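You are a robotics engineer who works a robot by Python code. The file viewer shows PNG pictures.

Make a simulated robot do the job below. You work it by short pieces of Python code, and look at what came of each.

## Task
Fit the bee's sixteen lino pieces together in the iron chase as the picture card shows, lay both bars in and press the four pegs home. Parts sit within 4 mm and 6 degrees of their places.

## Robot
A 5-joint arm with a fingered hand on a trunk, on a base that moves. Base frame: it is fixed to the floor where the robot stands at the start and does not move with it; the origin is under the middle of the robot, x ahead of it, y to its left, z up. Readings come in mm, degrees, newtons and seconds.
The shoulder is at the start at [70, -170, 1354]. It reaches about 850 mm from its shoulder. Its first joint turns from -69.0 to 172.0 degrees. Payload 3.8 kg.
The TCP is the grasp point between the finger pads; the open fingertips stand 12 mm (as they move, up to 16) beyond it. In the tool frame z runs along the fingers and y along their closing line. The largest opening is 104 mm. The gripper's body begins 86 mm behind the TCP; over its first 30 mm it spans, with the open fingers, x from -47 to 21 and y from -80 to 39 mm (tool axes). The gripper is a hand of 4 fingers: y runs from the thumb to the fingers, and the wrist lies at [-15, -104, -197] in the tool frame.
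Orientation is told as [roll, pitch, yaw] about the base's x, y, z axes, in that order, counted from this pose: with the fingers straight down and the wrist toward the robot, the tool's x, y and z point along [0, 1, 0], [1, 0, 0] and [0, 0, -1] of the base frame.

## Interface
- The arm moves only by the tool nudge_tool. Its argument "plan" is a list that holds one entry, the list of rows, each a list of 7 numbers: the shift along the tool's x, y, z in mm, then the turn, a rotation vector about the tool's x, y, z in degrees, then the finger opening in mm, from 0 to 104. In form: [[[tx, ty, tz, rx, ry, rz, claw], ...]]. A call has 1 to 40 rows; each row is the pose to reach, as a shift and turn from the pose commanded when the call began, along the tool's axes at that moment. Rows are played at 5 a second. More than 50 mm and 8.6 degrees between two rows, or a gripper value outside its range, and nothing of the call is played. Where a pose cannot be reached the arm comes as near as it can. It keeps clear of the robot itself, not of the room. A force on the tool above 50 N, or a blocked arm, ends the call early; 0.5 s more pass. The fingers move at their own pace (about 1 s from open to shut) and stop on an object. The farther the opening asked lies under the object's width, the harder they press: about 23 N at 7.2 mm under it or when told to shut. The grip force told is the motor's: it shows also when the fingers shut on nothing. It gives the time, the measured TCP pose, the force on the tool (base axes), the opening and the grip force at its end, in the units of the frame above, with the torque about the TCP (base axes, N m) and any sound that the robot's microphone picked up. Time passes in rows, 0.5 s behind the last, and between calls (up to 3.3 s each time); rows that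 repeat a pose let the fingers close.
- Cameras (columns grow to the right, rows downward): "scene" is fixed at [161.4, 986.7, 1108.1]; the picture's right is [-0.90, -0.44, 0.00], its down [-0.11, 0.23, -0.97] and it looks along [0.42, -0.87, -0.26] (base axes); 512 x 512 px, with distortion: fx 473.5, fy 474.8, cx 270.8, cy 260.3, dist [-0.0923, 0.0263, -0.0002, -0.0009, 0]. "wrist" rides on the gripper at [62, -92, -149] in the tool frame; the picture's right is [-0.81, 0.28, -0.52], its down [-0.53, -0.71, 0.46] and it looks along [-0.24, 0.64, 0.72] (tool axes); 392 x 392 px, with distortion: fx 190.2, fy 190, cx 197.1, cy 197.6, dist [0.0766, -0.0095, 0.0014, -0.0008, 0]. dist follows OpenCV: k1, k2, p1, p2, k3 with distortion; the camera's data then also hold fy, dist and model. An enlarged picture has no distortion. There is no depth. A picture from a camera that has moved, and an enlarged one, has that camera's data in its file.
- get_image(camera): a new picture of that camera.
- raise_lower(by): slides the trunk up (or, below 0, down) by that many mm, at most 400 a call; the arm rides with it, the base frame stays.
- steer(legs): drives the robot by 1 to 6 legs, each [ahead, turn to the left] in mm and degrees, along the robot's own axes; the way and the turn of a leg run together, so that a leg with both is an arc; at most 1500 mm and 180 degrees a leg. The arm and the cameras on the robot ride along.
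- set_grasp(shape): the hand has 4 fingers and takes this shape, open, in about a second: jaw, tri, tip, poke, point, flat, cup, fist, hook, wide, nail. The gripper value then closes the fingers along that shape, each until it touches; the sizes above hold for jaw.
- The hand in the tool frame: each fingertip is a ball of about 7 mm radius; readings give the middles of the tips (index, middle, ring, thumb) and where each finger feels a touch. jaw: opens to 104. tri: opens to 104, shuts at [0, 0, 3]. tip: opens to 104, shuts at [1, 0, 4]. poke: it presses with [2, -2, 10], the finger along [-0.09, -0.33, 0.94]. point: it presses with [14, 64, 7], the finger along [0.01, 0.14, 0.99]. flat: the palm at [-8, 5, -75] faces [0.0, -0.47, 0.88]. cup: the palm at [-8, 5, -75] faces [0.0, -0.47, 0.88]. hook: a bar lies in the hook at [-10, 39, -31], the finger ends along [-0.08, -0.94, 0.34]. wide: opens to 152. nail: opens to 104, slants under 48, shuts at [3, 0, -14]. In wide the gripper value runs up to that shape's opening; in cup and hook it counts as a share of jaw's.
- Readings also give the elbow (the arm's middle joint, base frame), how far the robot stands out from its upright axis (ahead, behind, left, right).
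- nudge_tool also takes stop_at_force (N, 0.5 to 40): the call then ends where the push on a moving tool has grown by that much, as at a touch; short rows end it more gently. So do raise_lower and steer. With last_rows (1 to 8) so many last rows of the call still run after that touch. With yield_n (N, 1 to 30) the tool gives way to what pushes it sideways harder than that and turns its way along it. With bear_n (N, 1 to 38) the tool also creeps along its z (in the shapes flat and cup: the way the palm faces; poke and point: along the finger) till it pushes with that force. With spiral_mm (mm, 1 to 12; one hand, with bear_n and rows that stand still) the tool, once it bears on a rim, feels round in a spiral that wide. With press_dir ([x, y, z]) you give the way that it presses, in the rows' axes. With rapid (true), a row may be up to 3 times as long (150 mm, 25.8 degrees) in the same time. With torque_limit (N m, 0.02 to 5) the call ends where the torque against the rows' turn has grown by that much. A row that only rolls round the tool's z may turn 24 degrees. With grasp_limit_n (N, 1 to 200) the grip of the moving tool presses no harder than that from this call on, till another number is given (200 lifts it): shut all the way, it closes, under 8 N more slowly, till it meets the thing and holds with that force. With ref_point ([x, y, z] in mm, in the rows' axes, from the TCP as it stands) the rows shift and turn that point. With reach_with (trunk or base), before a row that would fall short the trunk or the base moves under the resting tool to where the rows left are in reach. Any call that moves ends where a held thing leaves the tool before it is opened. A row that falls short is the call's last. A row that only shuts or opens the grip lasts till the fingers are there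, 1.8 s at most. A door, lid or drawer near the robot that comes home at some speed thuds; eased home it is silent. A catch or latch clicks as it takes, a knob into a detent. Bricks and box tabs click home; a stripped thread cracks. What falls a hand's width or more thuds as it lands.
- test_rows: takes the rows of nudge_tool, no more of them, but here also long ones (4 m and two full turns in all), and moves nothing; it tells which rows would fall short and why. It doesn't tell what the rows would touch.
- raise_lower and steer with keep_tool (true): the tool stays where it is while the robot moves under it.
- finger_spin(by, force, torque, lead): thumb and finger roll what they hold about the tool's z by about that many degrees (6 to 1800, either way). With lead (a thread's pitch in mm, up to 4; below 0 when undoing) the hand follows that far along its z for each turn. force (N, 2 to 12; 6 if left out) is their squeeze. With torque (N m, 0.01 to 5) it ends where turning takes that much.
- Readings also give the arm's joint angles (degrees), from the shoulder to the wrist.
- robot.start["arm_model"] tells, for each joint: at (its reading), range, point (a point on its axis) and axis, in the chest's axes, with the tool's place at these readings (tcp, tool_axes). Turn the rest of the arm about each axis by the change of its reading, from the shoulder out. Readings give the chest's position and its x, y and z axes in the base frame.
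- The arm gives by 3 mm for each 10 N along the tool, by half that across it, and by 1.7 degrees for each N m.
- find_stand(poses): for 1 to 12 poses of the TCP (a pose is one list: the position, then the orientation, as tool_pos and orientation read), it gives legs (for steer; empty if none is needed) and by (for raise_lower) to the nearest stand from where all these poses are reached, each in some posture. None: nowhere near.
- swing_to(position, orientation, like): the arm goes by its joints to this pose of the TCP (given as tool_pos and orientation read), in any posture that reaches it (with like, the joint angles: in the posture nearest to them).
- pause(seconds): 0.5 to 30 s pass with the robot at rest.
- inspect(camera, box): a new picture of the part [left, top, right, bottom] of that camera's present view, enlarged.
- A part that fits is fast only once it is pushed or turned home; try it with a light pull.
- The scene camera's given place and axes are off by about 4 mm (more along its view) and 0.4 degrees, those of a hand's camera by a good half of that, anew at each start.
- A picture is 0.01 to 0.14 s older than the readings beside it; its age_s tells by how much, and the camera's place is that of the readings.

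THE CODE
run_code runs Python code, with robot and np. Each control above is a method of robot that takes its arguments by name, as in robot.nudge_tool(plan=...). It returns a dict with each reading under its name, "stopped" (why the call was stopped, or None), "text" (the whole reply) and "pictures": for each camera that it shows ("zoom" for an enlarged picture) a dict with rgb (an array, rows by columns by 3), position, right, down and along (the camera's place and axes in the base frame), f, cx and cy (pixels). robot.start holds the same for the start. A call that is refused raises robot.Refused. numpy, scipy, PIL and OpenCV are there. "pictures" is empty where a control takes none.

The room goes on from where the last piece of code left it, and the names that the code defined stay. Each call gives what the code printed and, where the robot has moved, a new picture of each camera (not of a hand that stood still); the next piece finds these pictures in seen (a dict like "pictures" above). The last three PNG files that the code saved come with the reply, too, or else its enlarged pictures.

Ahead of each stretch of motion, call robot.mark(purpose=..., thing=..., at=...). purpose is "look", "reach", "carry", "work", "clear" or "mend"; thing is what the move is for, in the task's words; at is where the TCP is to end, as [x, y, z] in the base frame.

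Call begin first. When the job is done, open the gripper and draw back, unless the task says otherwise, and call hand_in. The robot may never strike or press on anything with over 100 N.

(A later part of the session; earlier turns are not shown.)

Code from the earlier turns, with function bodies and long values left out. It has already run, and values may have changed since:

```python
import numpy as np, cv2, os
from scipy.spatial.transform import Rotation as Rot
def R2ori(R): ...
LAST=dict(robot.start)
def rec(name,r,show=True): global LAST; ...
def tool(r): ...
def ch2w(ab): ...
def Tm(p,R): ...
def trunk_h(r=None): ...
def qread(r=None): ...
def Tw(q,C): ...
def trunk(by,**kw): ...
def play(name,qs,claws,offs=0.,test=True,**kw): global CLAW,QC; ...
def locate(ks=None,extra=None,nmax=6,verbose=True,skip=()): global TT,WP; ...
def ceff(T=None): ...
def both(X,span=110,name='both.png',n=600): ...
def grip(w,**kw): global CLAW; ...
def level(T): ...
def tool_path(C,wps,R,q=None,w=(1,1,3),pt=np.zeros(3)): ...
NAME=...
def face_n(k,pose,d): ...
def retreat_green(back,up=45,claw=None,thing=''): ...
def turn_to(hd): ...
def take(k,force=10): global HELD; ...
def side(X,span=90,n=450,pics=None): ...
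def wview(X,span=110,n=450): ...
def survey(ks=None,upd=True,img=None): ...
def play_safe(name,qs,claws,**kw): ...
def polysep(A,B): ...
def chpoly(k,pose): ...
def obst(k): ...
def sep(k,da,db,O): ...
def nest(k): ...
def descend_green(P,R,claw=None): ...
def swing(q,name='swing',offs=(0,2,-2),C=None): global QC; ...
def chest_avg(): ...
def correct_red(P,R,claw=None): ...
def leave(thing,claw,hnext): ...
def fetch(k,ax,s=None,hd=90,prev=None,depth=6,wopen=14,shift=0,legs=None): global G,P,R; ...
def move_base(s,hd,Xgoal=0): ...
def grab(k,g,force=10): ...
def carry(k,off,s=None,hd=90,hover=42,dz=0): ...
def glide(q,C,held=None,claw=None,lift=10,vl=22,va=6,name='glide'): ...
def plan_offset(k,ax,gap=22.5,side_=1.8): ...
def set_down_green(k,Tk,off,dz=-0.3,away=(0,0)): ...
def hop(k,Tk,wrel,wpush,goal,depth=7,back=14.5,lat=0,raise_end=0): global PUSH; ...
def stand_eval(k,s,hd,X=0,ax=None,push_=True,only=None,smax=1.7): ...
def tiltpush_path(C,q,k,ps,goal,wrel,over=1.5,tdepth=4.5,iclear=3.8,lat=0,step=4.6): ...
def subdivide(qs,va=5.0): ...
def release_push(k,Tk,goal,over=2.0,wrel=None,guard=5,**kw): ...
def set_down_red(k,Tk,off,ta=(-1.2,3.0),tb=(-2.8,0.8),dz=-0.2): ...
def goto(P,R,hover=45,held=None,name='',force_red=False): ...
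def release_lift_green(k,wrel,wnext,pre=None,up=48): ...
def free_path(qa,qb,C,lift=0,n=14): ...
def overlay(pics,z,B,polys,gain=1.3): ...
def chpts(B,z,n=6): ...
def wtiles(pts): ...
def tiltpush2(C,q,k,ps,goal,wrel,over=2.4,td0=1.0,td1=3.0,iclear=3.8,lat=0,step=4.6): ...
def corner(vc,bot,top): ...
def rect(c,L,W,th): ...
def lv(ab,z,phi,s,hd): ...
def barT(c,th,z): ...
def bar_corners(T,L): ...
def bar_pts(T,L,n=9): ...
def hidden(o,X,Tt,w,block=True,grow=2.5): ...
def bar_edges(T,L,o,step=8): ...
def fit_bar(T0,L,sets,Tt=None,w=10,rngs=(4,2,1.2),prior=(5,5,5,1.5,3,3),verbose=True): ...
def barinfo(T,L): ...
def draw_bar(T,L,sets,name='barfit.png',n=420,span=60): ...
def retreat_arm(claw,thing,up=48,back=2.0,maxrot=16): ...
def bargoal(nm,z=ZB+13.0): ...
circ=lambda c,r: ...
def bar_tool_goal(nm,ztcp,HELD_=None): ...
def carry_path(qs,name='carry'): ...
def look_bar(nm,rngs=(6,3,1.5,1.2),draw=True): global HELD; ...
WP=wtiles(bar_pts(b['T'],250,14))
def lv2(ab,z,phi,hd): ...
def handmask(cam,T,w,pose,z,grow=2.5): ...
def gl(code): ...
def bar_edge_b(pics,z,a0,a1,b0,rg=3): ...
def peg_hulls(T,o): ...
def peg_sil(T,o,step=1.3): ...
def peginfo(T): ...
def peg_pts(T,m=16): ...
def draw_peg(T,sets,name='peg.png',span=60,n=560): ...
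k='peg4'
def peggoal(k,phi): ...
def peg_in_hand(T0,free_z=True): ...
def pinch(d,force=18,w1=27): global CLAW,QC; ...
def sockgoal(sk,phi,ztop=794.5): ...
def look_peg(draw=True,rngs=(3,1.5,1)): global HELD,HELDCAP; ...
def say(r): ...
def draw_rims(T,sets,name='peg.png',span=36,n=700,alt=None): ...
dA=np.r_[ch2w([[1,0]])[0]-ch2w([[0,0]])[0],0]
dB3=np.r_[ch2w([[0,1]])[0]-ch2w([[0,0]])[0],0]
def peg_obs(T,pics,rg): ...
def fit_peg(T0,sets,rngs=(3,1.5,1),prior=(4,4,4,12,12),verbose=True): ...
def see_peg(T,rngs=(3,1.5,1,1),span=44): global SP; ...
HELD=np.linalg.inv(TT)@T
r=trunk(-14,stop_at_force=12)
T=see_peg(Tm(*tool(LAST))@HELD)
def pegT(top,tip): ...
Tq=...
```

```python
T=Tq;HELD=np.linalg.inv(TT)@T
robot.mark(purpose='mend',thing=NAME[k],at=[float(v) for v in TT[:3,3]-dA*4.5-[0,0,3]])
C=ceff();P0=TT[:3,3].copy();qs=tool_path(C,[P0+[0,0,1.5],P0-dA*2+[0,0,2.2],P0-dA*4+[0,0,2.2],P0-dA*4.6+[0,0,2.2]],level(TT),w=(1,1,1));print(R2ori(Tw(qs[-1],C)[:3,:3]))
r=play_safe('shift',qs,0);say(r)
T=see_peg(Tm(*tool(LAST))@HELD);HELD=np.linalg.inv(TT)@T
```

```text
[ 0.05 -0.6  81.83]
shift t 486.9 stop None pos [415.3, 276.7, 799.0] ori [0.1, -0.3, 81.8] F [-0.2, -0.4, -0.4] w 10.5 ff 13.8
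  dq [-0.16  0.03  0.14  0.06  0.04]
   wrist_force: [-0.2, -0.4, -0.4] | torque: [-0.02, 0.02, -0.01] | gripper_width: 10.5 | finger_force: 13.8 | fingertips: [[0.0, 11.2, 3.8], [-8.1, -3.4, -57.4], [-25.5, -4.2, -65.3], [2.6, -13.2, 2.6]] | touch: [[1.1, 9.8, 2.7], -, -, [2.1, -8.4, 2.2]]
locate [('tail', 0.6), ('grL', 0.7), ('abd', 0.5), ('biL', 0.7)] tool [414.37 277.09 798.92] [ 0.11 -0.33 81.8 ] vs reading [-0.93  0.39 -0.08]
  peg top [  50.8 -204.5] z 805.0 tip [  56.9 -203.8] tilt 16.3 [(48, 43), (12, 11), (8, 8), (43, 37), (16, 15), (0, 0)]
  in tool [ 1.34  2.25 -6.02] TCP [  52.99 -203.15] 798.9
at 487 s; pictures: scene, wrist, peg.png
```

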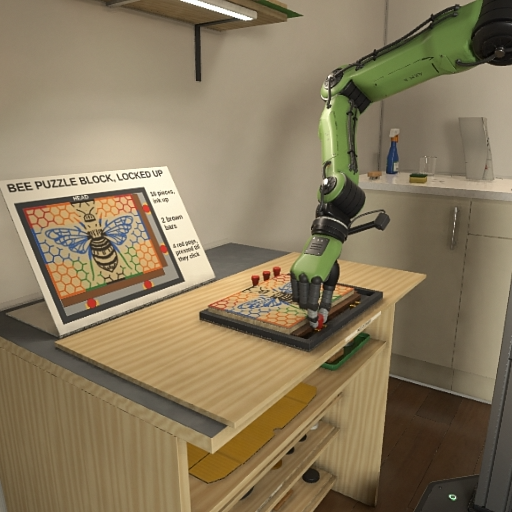

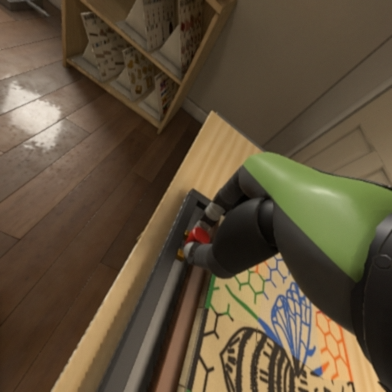

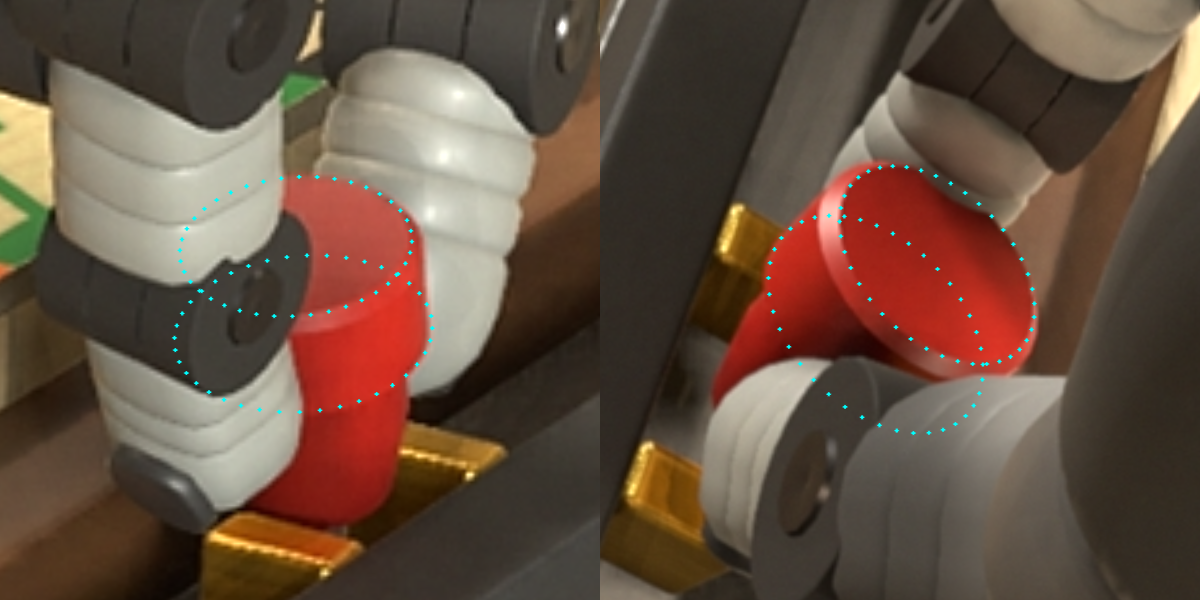

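```python
r=trunk(-3.3,stop_at_force=5);say(r)
T=see_peg(Tm(*tool(LAST))@HELD);HELD=np.linalg.inv(TT)@T
tipz=(T[:3,3]-T[:3,2]*22)[2];print('tip z',tipz)
if tipz<781.6 and LAST['wrist_force'][2]<3:
    C=ceff();P0=TT[:3,3].copy();qs=tool_path(C,[P0+dA*s-dB3*s*.12 for s in (1.2,3,4.8,5.8)],level(TT),w=(1,1,1))
    r=play_safe('right',qs,0,stop_at_force=7);say(r)
    T=see_peg(pegT((56,-204.8,802.5),(58,-204.3)))
```

```text
trunk -3.3 t 487.5 stop None pos [414.5, 277.4, 796.6] ori [0.2, -0.3, 81.8] F [0.7, -0.5, 1.6] w 10.4 ff 13.5
   wrist_force: [0.7, -0.5, 1.6] | torque: [-0.03, -0.02, -0.02] | gripper_width: 10.4 | finger_force: 13.5 | fingertips: [[0.0, 11.2, 3.8], [-8.1, -3.4, -57.4], [-25.5, -4.2, -65.3], [0.4, -13.5, 2.8]] | touch: [[1.7, 9.0, 3.1], -, -, [2.0, -9.5, 2.9]]
locate [('tail', 0.6), ('grL', 0.6), ('abd', 0.3), ('biL', 0.7)] tool [414.63 277.05 796.46] [ 0.09 -0.46 81.8 ] vs reading [ 0.13 -0.35 -0.14]
  peg top [  51.1 -203.8] z 802.6 tip [  56.7 -203. ] tilt 14.9 [(29, 24), (10, 10), (5, 5), (45, 39), (15, 13), (0, 0)]
  in tool [ 0.93  1.95 -6.16] TCP [  52.99 -202.89] 796.5
tip z 781.3784307512726
right t 489.5 stop stopped in row 4: the force on the tool changed by as much as was asked; the commanded pose now lies on the row's line, as far along as the tool got pos [414.6, 274.7, 795.8] ori [-0.5, 0.3, 81.8] F [0.0, 4.1, -0.6] w 10.5 ff 14.1
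  dq [ 0.84 -1.21 -0.1  -0.02 -1.38]
   wrist_force: [0.0, 4.1, -0.6] | torque: [0.05, -0.04, 0.0] | gripper_width: 10.5 | finger_force: 14.1 | fingertips: [[-0.9, 13.1, 3.4], [-8.1, -3.4, -57.4], [-25.5, -4.2, -65.3], [-0.6, -12.2, 2.3]] | touch: [[-0.3, 9.5, 4.9], -, -, [-0.1, -8.0, 1.1]] | stopped in row 4: the force on the tool changed by as much as was asked; the commanded pose now lies on the row's line, as far along as the tool got
locate [('tail', 0.5), ('abd', 0.5), ('biL', 0.5)] tool [413.52 274.64 796.45] [-0.39  0.17 81.77] vs reading [-1.08 -0.06  0.65]
  peg top [  52.7 -204.3] z 802.8 tip [  58.1 -202.9] tilt 14.8 [(30, 29), (11, 10), (6, 5), (46, 43), (15, 14), (0, 0)]
  in tool [ 0.56  2.85 -6.36] TCP [  55.54 -203.62] 796.4
at 489 s; pictures: scene, wrist, peg.png
```

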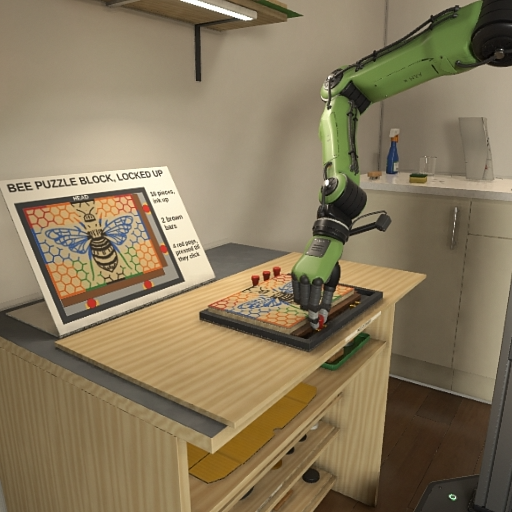

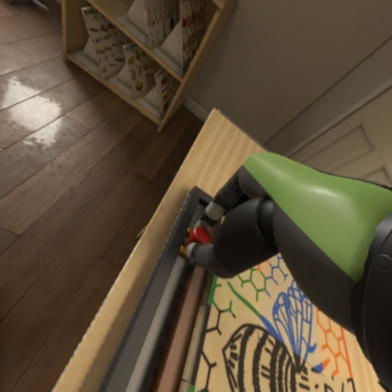

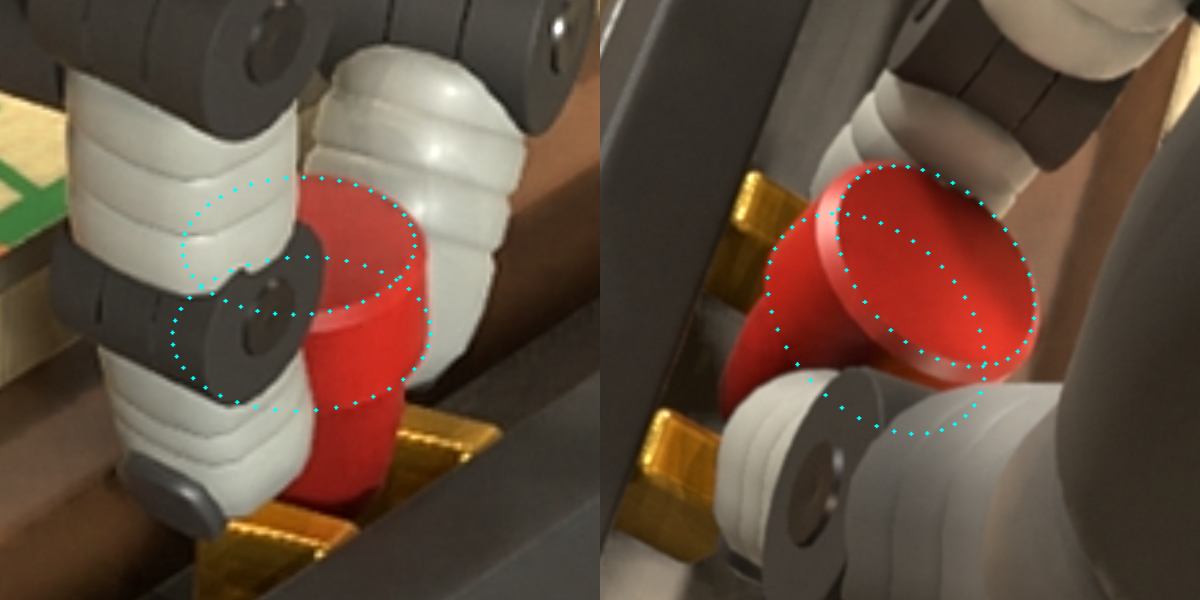

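```python
r=grip(21);say(r)
T=see_peg(pegT((54.5,-204.3,801.0),(57,-203.5)),rngs=(4,2,1.5,1))
```

```text
grip t 490.9 stop None pos [413.4, 273.6, 796.0] ori [-0.4, 0.4, 82.0] F [0.0, 0.4, 0.4] w 20.6 ff 0.1
  tips [0.2, 17.8, 4.5] [0.0, -18.2, 2.9] touch None
   wrist_force: [0.0, 0.4, 0.4] | mean force: [0.02, 1.17, -0.11] | torque: [-0.02, -0.01, 0.03] | gripper_width: 20.6 | finger_force: 0.1 | fingertips: [[0.2, 17.8, 4.5], [-8.8, -6.3, -50.6], [-24.9, -6.9, -56.9], [0.0, -18.2, 2.9]]
locate [('tail', 0.9), ('abd', 0.5), ('biL', 0.5), ('thor', 0.2)] tool [413.2  273.05 796.39] [-0.36  0.44 81.81] vs reading [-0.2  -0.55  0.39]
  peg top [  57.7 -201.5] z 799.0 tip [  56.5 -204.2] tilt 7.7 [(30, 29), (12, 11), (12, 12), (40, 34), (23, 12), (4, 0)]
  in tool [-2.23 -0.56 -2.61] TCP [  57.15 -203.7 ] 796.4
at 491 s; pictures: scene, wrist, peg.png
```

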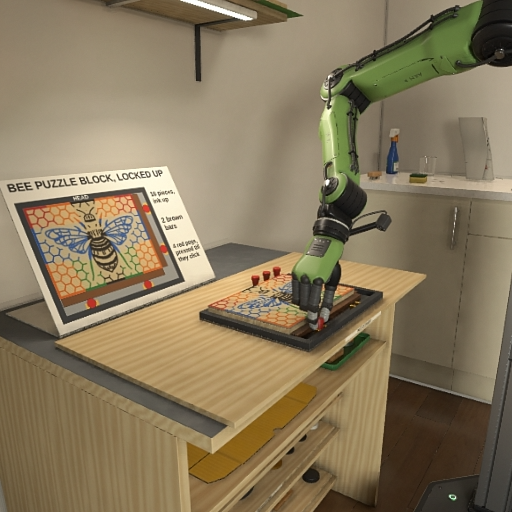

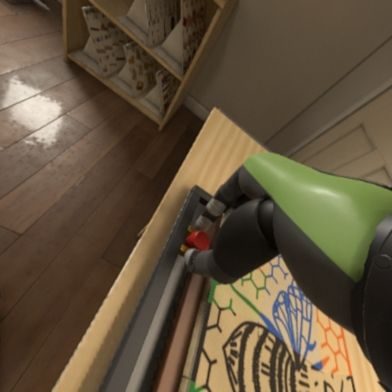

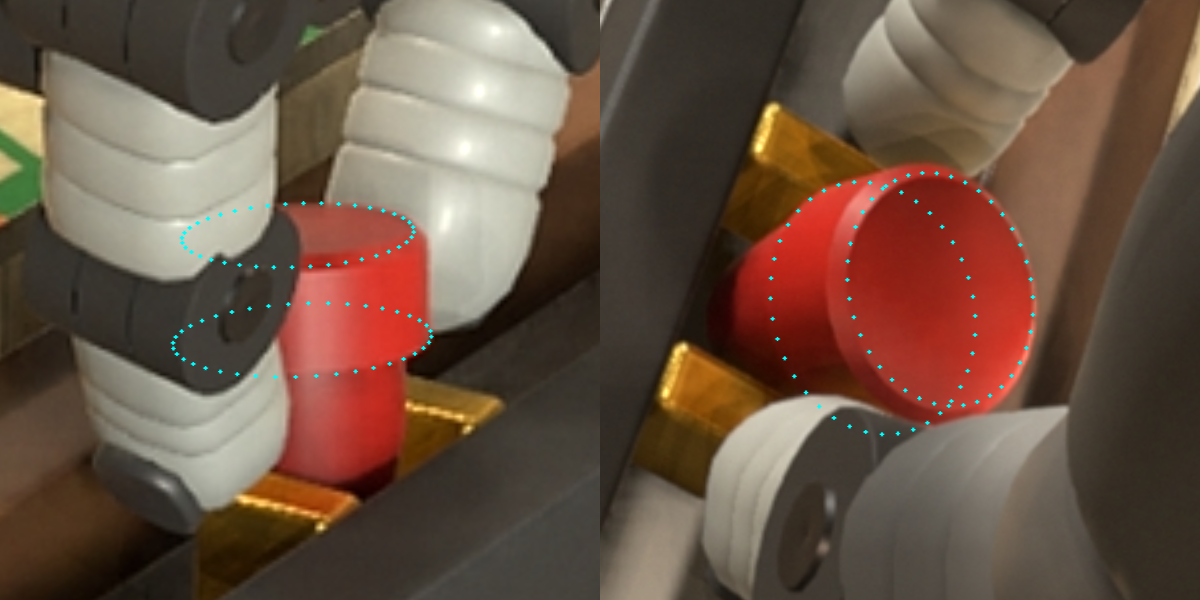

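```python
robot.mark(purpose='work',thing=NAME[k],at=[float(v) for v in np.r_[T[:2,3],804.5]])
grip(25);trunk(T[2,3]+18-TT[2,3])
r=rec('poke',robot.set_grasp(shape='poke'));say(r);QC=qread()
T=see_peg(T);_=both(TT[:3,3]+[0,0,0],110)
```

```text
grip t 491.9 stop None pos [413.4, 273.7, 796.0] ori [-0.4, 0.4, 82.0] F [0.1, -0.7, -0.4] w 27.7 ff 0.0
  tips [0.3, 19.0, 3.5] [0.1, -19.9, 3.0] touch None
trunk 20.6 t 492.9 stop None pos [415.1, 274.2, 817.3] ori [-0.3, 0.5, 81.7] F [0.3, 0.0, 0.0] w 27.7 ff 0.1
poke t 494.4 stop None pos [414.8, 274.4, 817.6] ori [-0.3, 0.5, 81.9] F [0.0, 0.0, -0.3] w 0.1 ff 0.0
   wrist_force: [0.0, 0.0, -0.3] | torque: [0.03, -0.01, 0.02] | gripper_width: 0.1 | finger_force: 0.0 | fingertips: [[1.7, 4.1, 3.8], [-9.4, -4.7, -42.3], [-25.2, -7.6, -48.8], [11.8, -0.7, -39.6]]
  skip grL 0.79 0.63
locate [('tail', 0.8), ('abd', 0.5), ('biL', 0.6), ('thor', 0.3)] tool [413.39 273.48 817.48] [-0.3   0.36 81.82] vs reading [-1.41 -0.92 -0.12]
  peg top [  57.7 -201.6] z 799.2 tip [  56.1 -204. ] tilt 7.6 [(55, 53), (20, 10), (20, 20), (25, 18), (15, 6), (7, 2)]
  in tool [-1.88 -0.92 18.29] TCP [  56.71 -203.58] 817.5
at 494 s; pictures: scene, wrist, peg.png, both.png
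```

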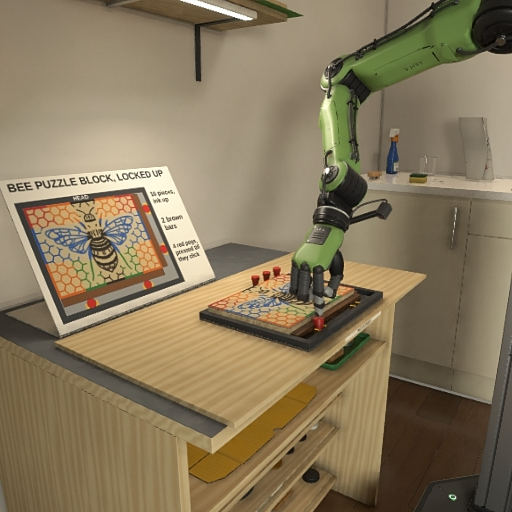

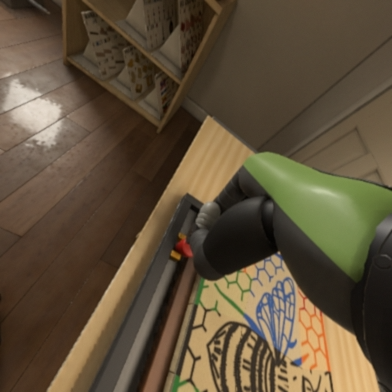

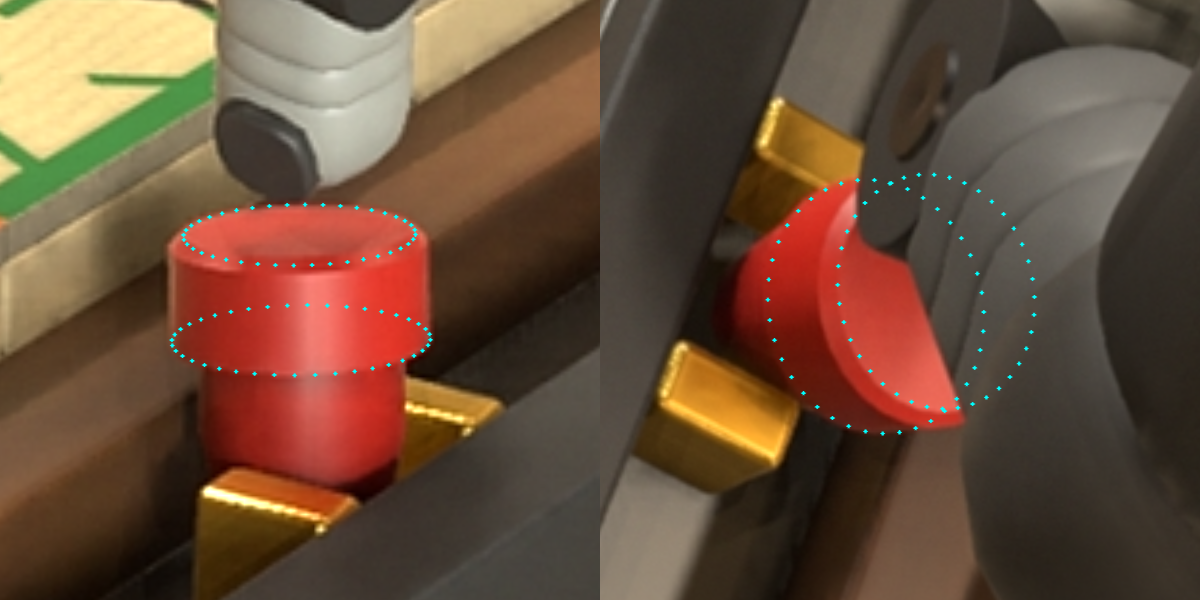

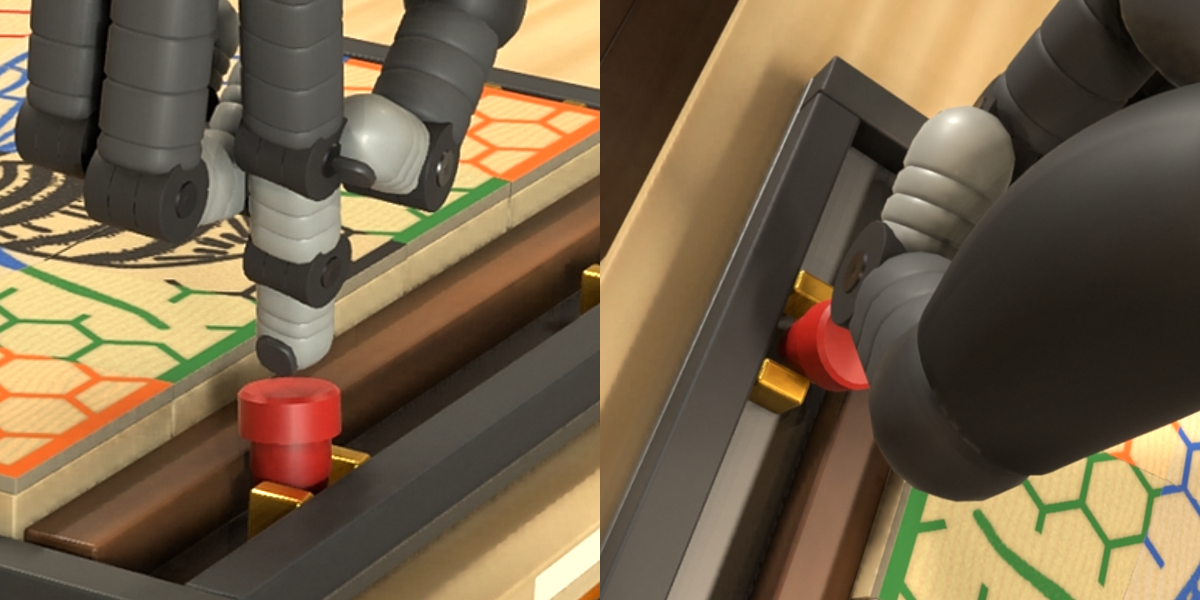

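```python
r=rec('tip',robot.set_grasp(shape='tip'));CLAW=104;QC=qread()
r=grip(28)
trunk(T[2,3]+1.3-TT[2,3],stop_at_force=4);T=see_peg(T)
```

```text
tip t 495.4 stop None pos [414.8, 274.4, 817.6] ori [-0.4, 0.4, 81.8] F [0.0, 0.4, -1.1] w 90.5 ff 0.0
grip t 497.6 stop None pos [414.8, 274.4, 817.6] ori [-0.4, 0.4, 81.8] F [0.3, 0.2, -0.3] w 25.3 ff 0.1
  tips [-0.4, 21.1, 5.4] [-0.6, -21.8, 2.8] touch None
trunk -17.0 t 499.2 stop None pos [414.0, 273.6, 799.7] ori [-0.3, 0.4, 81.9] F [0.5, 0.1, 1.2] w 25.3 ff 0.0
locate [('tail', 1.0), ('abd', 0.5), ('biL', 0.6), ('thor', 0.2)] tool [413.66 273.41 800.31] [-0.45  0.5  81.86] vs reading [-0.34 -0.19  0.61]
  peg top [  57.9 -201.5] z 798.9 tip [  56.5 -204.1] tilt 7.9 [(32, 31), (15, 10), (15, 15), (44, 37), (23, 11), (4, 0)]
  in tool [-1.82 -1.17  1.38] TCP [  56.73 -203.29] 800.3
at 499 s; pictures: scene, wrist, peg.png
```

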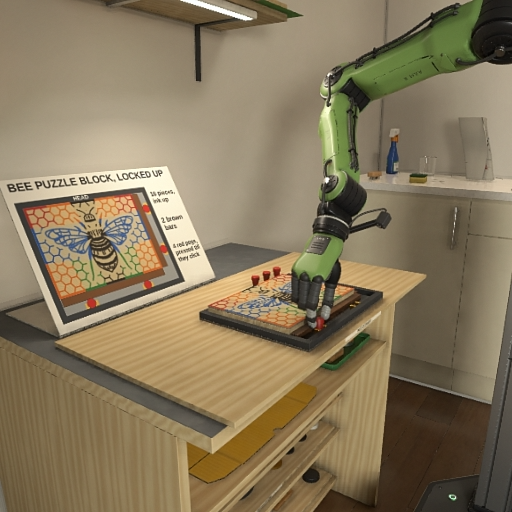

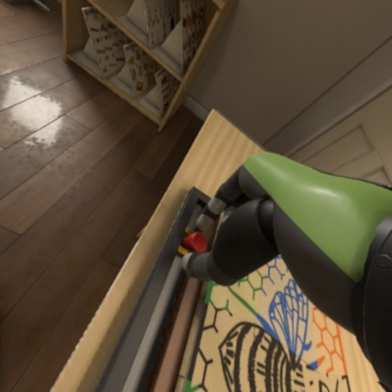

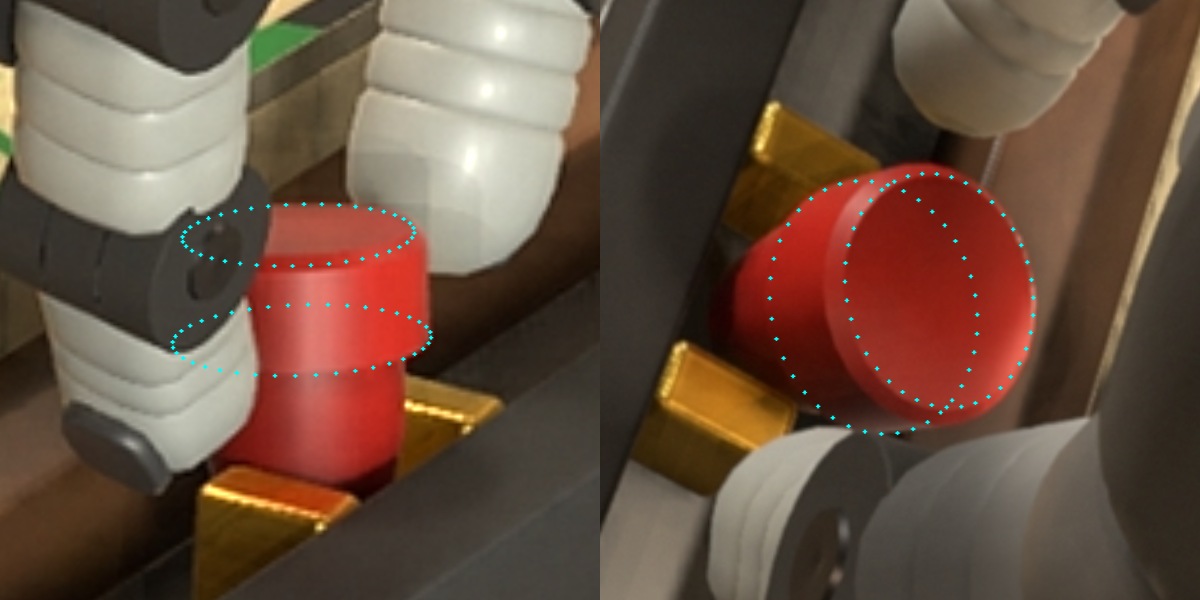

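```python
def pinch2(d,force=18,w1=23):
    C=ceff();P0=TT[:3,3].copy();D=TT[:3,:3]@np.array(d,float)
    qs=tool_path(C,[P0+D*.6,P0+D,P0+D,P0+D],level(TT),w=(1,1,1))
    r=play('pinch',qs,[CLAW,w1,0,0],grasp_limit_n=force);say(r);return r
r=pinch2([-1.7,-0.7,0.3]);T=see_peg(T);HELD=np.linalg.inv(TT)@T
```

```text
pinch t 501.2 stop None pos [415.3, 274.3, 801.6] ori [0.2, 0.8, 81.9] F [0.7, 0.0, 2.4] w 12.1 ff 17.8
  dq [-0.09  0.31  0.31 -0.2   0.4 ]
   wrist_force: [0.7, 0.0, 2.4] | mean force: [0.25, 0.3, 0.77] | torque: [-0.04, -0.01, 0.01] | gripper_width: 12.1 | finger_force: 17.8 | fingertips: [[1.2, 12.4, 3.6], [-9.3, -2.8, -55.0], [-24.8, -6.7, -61.6], [-0.3, -14.6, 2.9]] | touch: [[0.4, 8.4, 3.3], -, -, [0.3, -10.0, 3.7]]
locate [('tail', 0.7), ('grL', 0.6), ('abd', 0.6), ('biL', 0.6)] tool [413.97 273.44 801.74] [ 0.13  0.82 81.77] vs reading [-1.33 -0.86  0.14]
  peg top [  57.8 -201.5] z 798.9 tip [  55.5 -204.6] tilt 10.1 [(28, 27), (10, 3), (10, 10), (27, 23), (12, 12), (4, 4)]
  in tool [-1.49 -1.1   2.89] TCP [  56.66 -203.  ] 801.7
at 501 s; pictures: scene, wrist, peg.png
```

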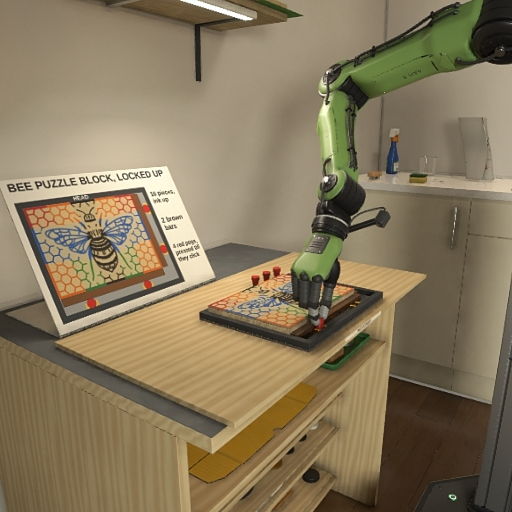

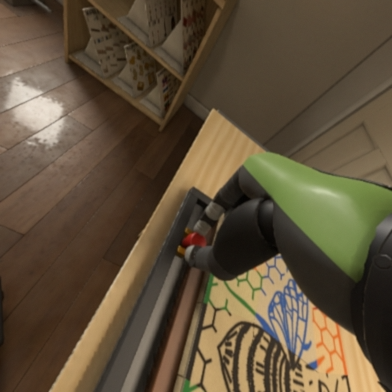

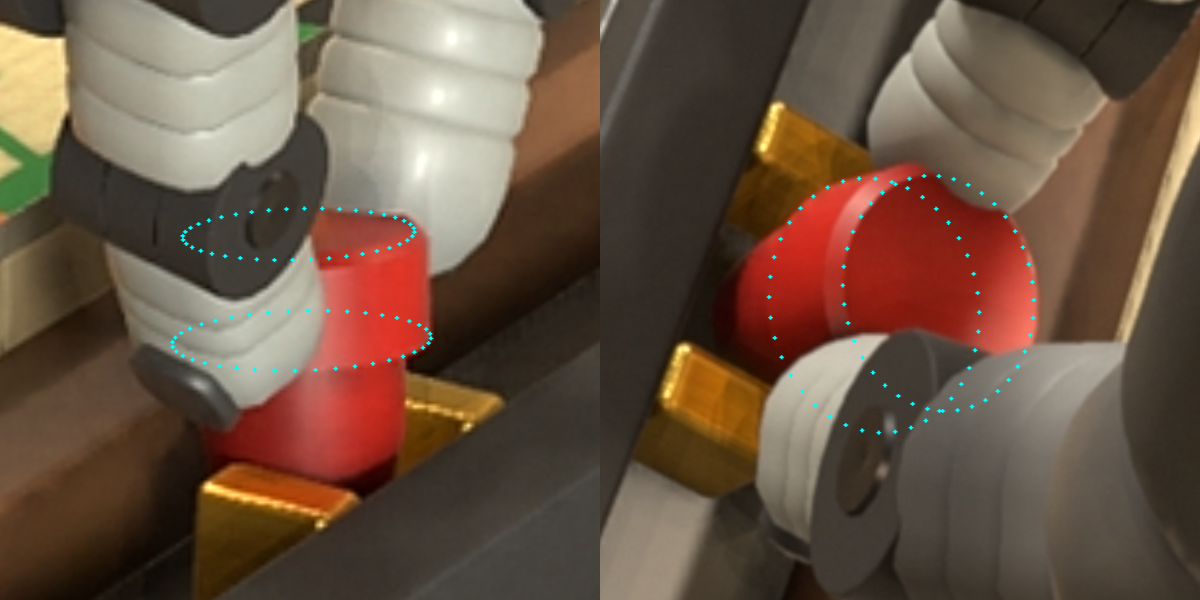

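```python
r=trunk(-4.5,stop_at_force=12);say(r);T=see_peg(Tm(T[:3,3]-[0,0,1.5],T[:3,:3]))
```

```text
trunk -4.5 t 502.0 stop None pos [414.8, 274.9, 799.4] ori [0.0, 0.7, 81.9] F [0.2, -1.0, 8.6] w 12.2 ff 17.5
   wrist_force: [0.2, -1.0, 8.6] | torque: [0.0, -0.04, 0.02] | gripper_width: 12.2 | finger_force: 17.5 | fingertips: [[1.2, 12.4, 3.6], [-8.0, -2.3, -57.8], [-24.2, -4.8, -65.9], [-0.3, -14.6, 2.9]] | touch: [[0.5, 8.0, 4.1], -, -, [-0.8, -9.4, 2.2]]
locate [('tail', 0.9), ('grL', 0.5), ('abd', 0.4), ('biL', 0.7)] tool [412.85 274.41 799.12] [-0.01  0.75 81.87] vs reading [-1.95 -0.49 -0.28]
  peg top [  57.1 -202.7] z 798.6 tip [  55.6 -204.4] tilt 6.0 [(26, 25), (10, 3), (10, 10), (28, 23), (13, 13), (0, 0)]
  in tool [-1.54 -1.21  0.56] TCP [  55.87 -204.25] 799.1
at 502 s; pictures: scene, wrist, peg.png
```

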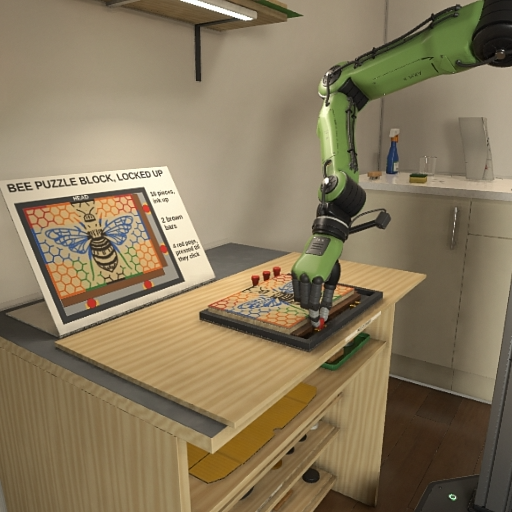

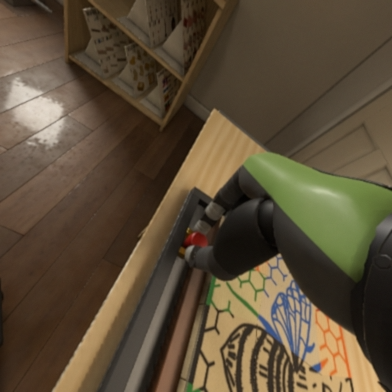

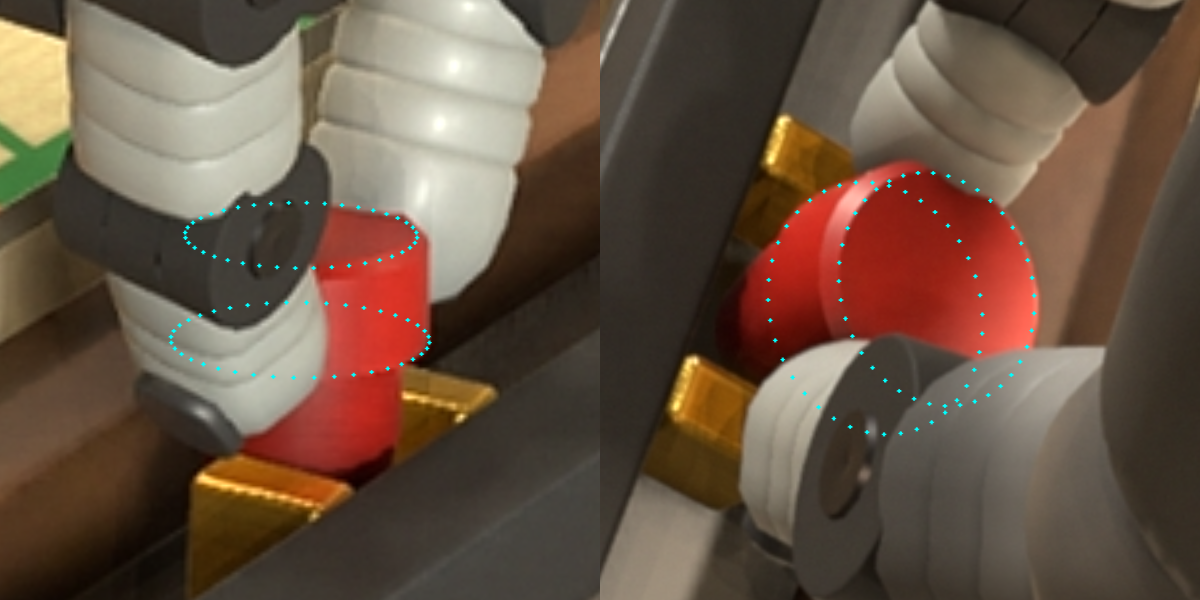

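```python
r=trunk(-6,stop_at_force=12);say(r);T=see_peg(Tm(T[:3,3]-[0,0,2],np.eye(3)))
```

```text
trunk -6.0 t 503.3 stop the force on the tool changed by as much as was asked; the commanded pose is now the measured one pos [413.1, 277.4, 795.0] ori [-0.1, 0.4, 82.0] F [0.2, -2.3, 7.4] w 11.7 ff 18.3
   wrist_force: [0.2, -2.3, 7.4] | torque: [-0.04, -0.03, 0.01] | gripper_width: 11.7 | finger_force: 18.3 | fingertips: [[1.2, 10.3, 3.8], [-8.0, -2.3, -57.8], [-24.2, -4.8, -65.9], [-0.3, -14.6, 2.9]] | touch: [[0.2, 9.3, 7.2], -, -, [-0.5, -10.9, 3.2]] | stopped: the force on the tool changed by as much as was asked; the commanded pose is now the measured one
locate [('tail', 0.7), ('abd', 0.3), ('biL', 0.6)] tool [412.94 276.93 795.17] [-0.05  0.45 81.87] vs reading [-0.16 -0.47  0.17]
  peg top [  54.5 -203.1] z 796.1 tip [  55.3 -204.7] tilt 4.8 [(23, 21), (8, 8), (5, 4), (24, 22), (12, 12), (3, 0)]
  in tool [-1.44 -1.12 -0.9 ] TCP [  53.36 -204.54] 795.2
at 503 s; pictures: scene, wrist, peg.png
```

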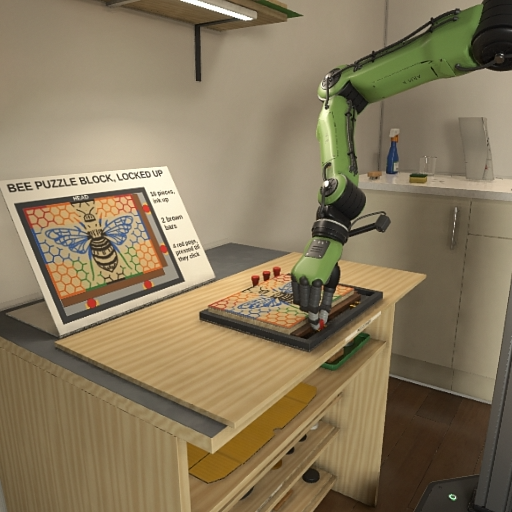

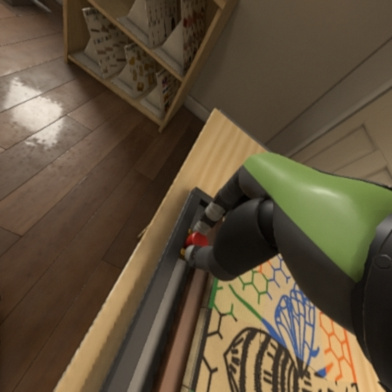

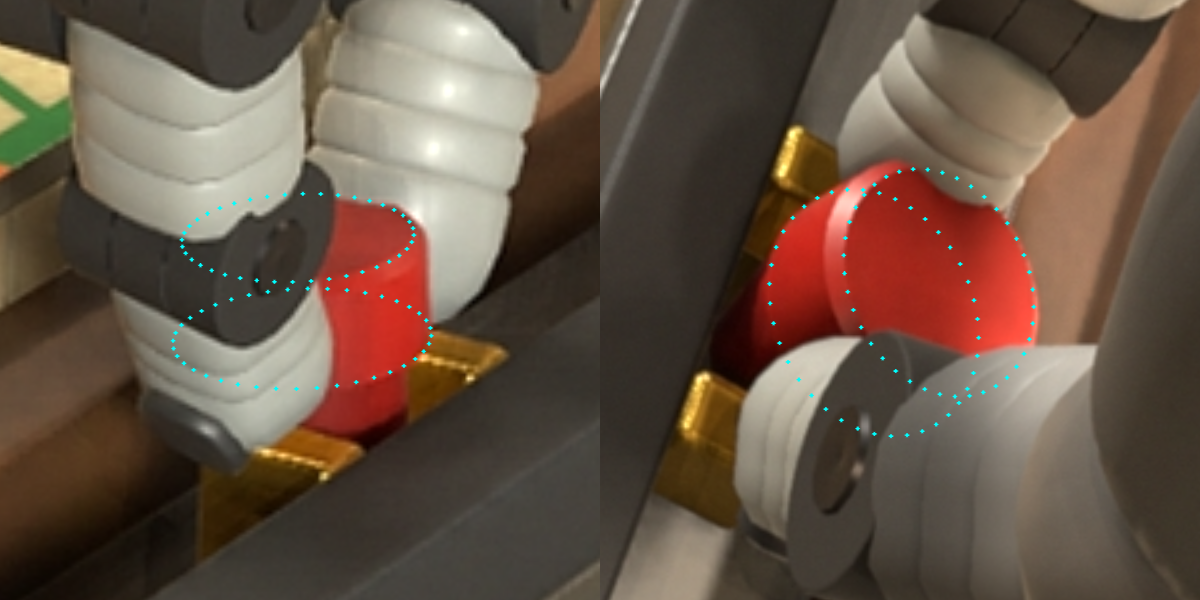

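```python
r=trunk(1.5);r=grip(22);say(r)
r=trunk(T[2,3]+13.5-(TT[2,3]+0.5));T=see_peg(T)
```

```text
trunk 1.5 t 503.9 stop None pos [412.7, 276.7, 797.5] ori [0.0, 0.5, 82.0] F [0.1, -1.5, 0.9] w 11.7 ff 18.0
grip t 505.4 stop None pos [413.0, 277.0, 797.5] ori [0.0, 0.4, 82.0] F [-0.3, -0.3, -0.2] w 21.4 ff 0.1
  tips [0.0, 17.9, 3.7] [0.5, -18.6, 2.9] touch None
   wrist_force: [-0.3, -0.3, -0.2] | mean force: [0.09, -0.52, 0.12] | torque: [0.01, -0.01, -0.03] | gripper_width: 21.4 | finger_force: 0.1 | fingertips: [[0.0, 17.9, 3.7], [-7.6, -3.7, -52.3], [-25.4, -7.4, -57.0], [0.5, -18.6, 2.9]]
trunk 13.9 t 506.4 stop None pos [413.2, 276.8, 809.4] ori [0.0, 0.5, 82.0] F [-0.8, -0.4, 0.5] w 21.4 ff 0.1
locate [('tail', 0.4), ('grL', 1.1), ('abd', 0.6), ('biL', 0.6)] tool [413.02 276.71 809.22] [ 0.04  0.4  81.9 ] vs reading [-0.18 -0.09 -0.18]
  peg top [  54.4 -203.2] z 796.3 tip [  56.4 -204.3] tilt 5.9 [(32, 30), (13, 1), (18, 18), (31, 29), (14, 11), (9, 2)]
  in tool [-1.2  -0.75 12.9 ] TCP [  53.57 -204.43] 809.2
at 506 s; pictures: scene, wrist, peg.png
```

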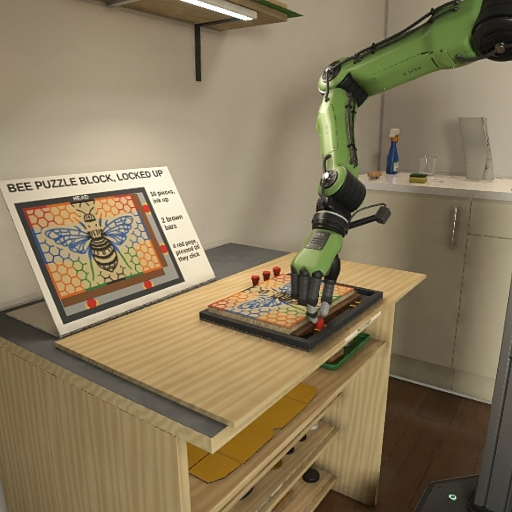

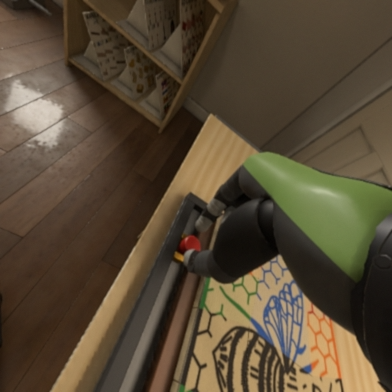

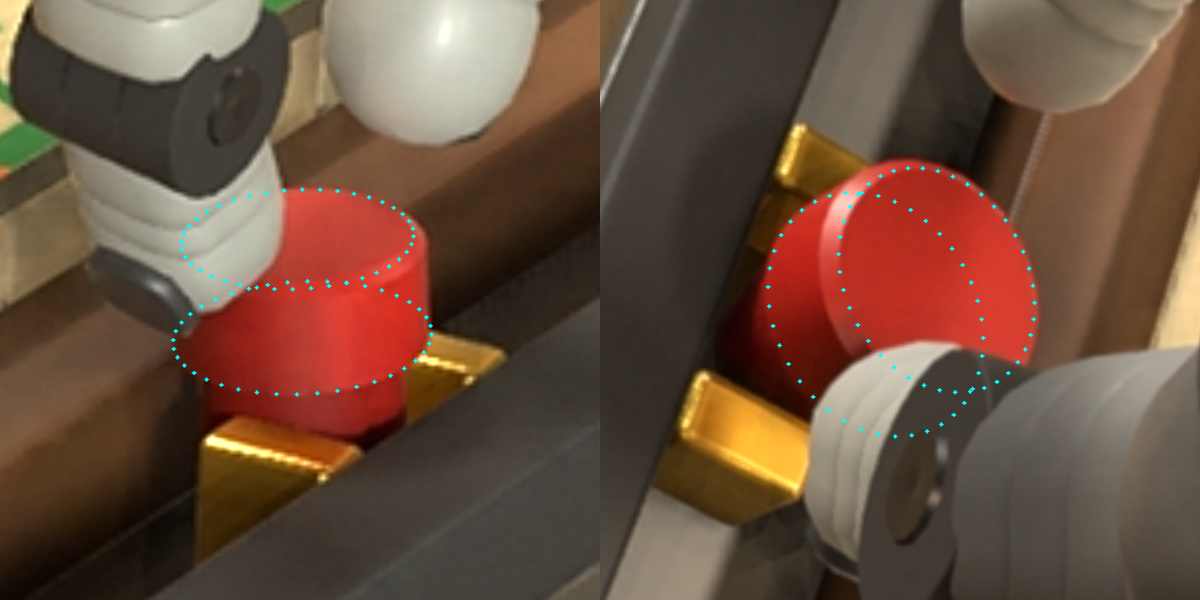

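```python
C=ceff();P0=TT[:3,3].copy();D=dA*1.5+dB3*1.5
qs=tool_path(C,[P0+D*.6,P0+D,P0+D],level(TT),w=(1,1,1));r=play_safe('narrow',qs,[16,10,10]);say(r);T=see_peg(T)
```

```text
narrow t 507.5 stop None pos [415.8, 275.3, 810.1] ori [-0.3, 1.1, 82.1] F [-0.1, -0.2, 0.1] w 9.4 ff 0.1
  dq [ 0.33  0.27  0.57 -0.6   0.07]
   wrist_force: [-0.1, -0.2, 0.1] | torque: [-0.02, 0.01, -0.02] | gripper_width: 9.4 | finger_force: 0.1 | fingertips: [[0.7, 7.6, 3.3], [-9.3, -4.1, -46.6], [-25.1, -7.2, -56.3], [0.0, -9.6, 1.6]]
locate [('tail', 0.6), ('grL', 0.8), ('abd', 0.8), ('biL', 0.6), ('thor', 0.2)] tool [414.18 275.42 809.34] [-0.3   1.05 81.92] vs reading [-1.62  0.12 -0.76]
  peg top [  54.5 -203.2] z 796.2 tip [  56.4 -204.2] tilt 5.6 [(34, 33), (22, 0), (19, 19), (21, 17), (12, 12), (8, 0)]
  in tool [ 0.21  0.37 13.14] TCP [  54.67 -203.09] 809.3
at 507 s; pictures: scene, wrist, peg.png
```

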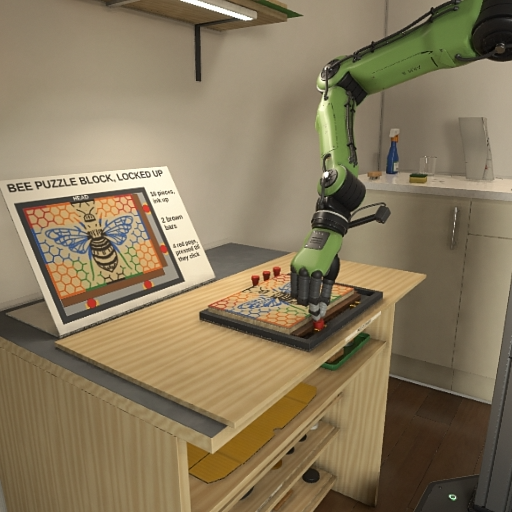

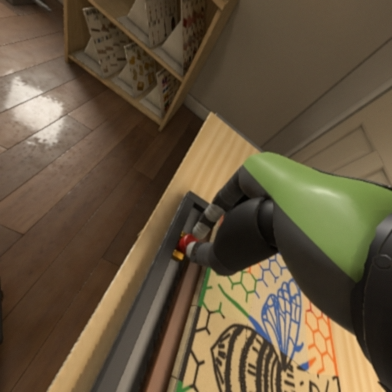

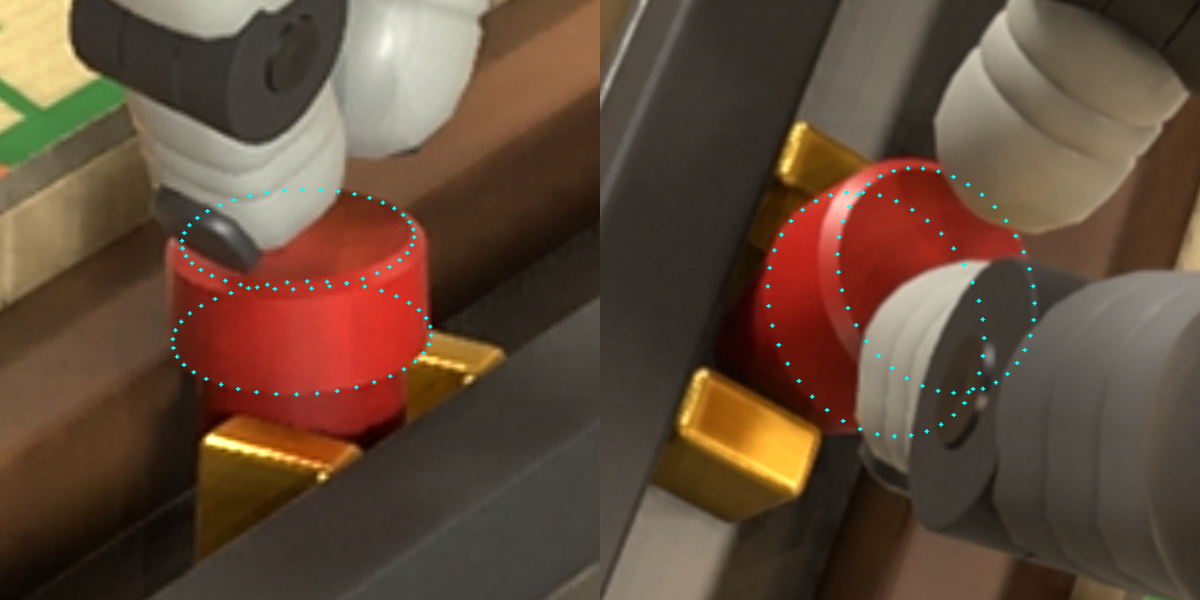

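```python
C=ceff();P0=TT[:3,3].copy()
wp=[P0+dA*a_+dB3*b_-[0,0,z_] for z_,a_,b_ in ((1.5,.3,0),(3.5,1.0,0),(5.5,1.8,.1),(7.5,2.6,.1),(9.5,3.3,.2),(11,3.7,.2),(12.5,4.0,.2))]
qs=tool_path(C,wp,level(TT),w=(1,1,1));print([R2ori(Tw(q_,C)[:3,:3]).round(1) for q_ in qs[[0,-1]]])
r=play('press',qs,CLAW,stop_at_force=27);say(r);T=see_peg(Tm(np.r_[T[:2,3],795],np.eye(3)))
```

```text
[array([-0.1,  0.8, 81.9]), array([-0. , -0.9, 81.8])]
press t 509.4 stop None pos [413.1, 275.3, 800.8] ori [0.3, -1.5, 82.2] F [1.8, 2.9, 15.1] w 8.7 ff 0.1
  dq [ 0.48 -0.25 -0.3   0.56 -0.3 ]
  !! heard: snap
   wrist_force: [1.8, 2.9, 15.1] | torque: [0.15, -0.01, -0.06] | gripper_width: 8.7 | finger_force: 0.1 | fingertips: [[1.6, 11.5, 3.8], [-9.3, -4.1, -46.6], [-24.5, -6.7, -55.5], [0.2, -13.7, 3.8]] | touch: [[1.1, 10.0, 8.0], -, -, [-1.1, -7.0, 4.9]] | heard: snap
locate [('tail', 0.7), ('abd', 0.4), ('biL', 0.6)] tool [412.8  275.07 800.67] [ 0.13 -1.62 81.97] vs reading [-0.3  -0.23 -0.13]
  peg top [  53.2 -204.7] z 794.4 tip [  57.  -204.5] tilt 10.1 [(25, 22), (10, 10), (8, 6), (22, 16), (11, 11), (8, 8)]
  in tool [0.22 1.87 6.3 ] TCP [  55.22 -204.4 ] 800.7
at 509 s; pictures: scene, wrist, peg.png
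```

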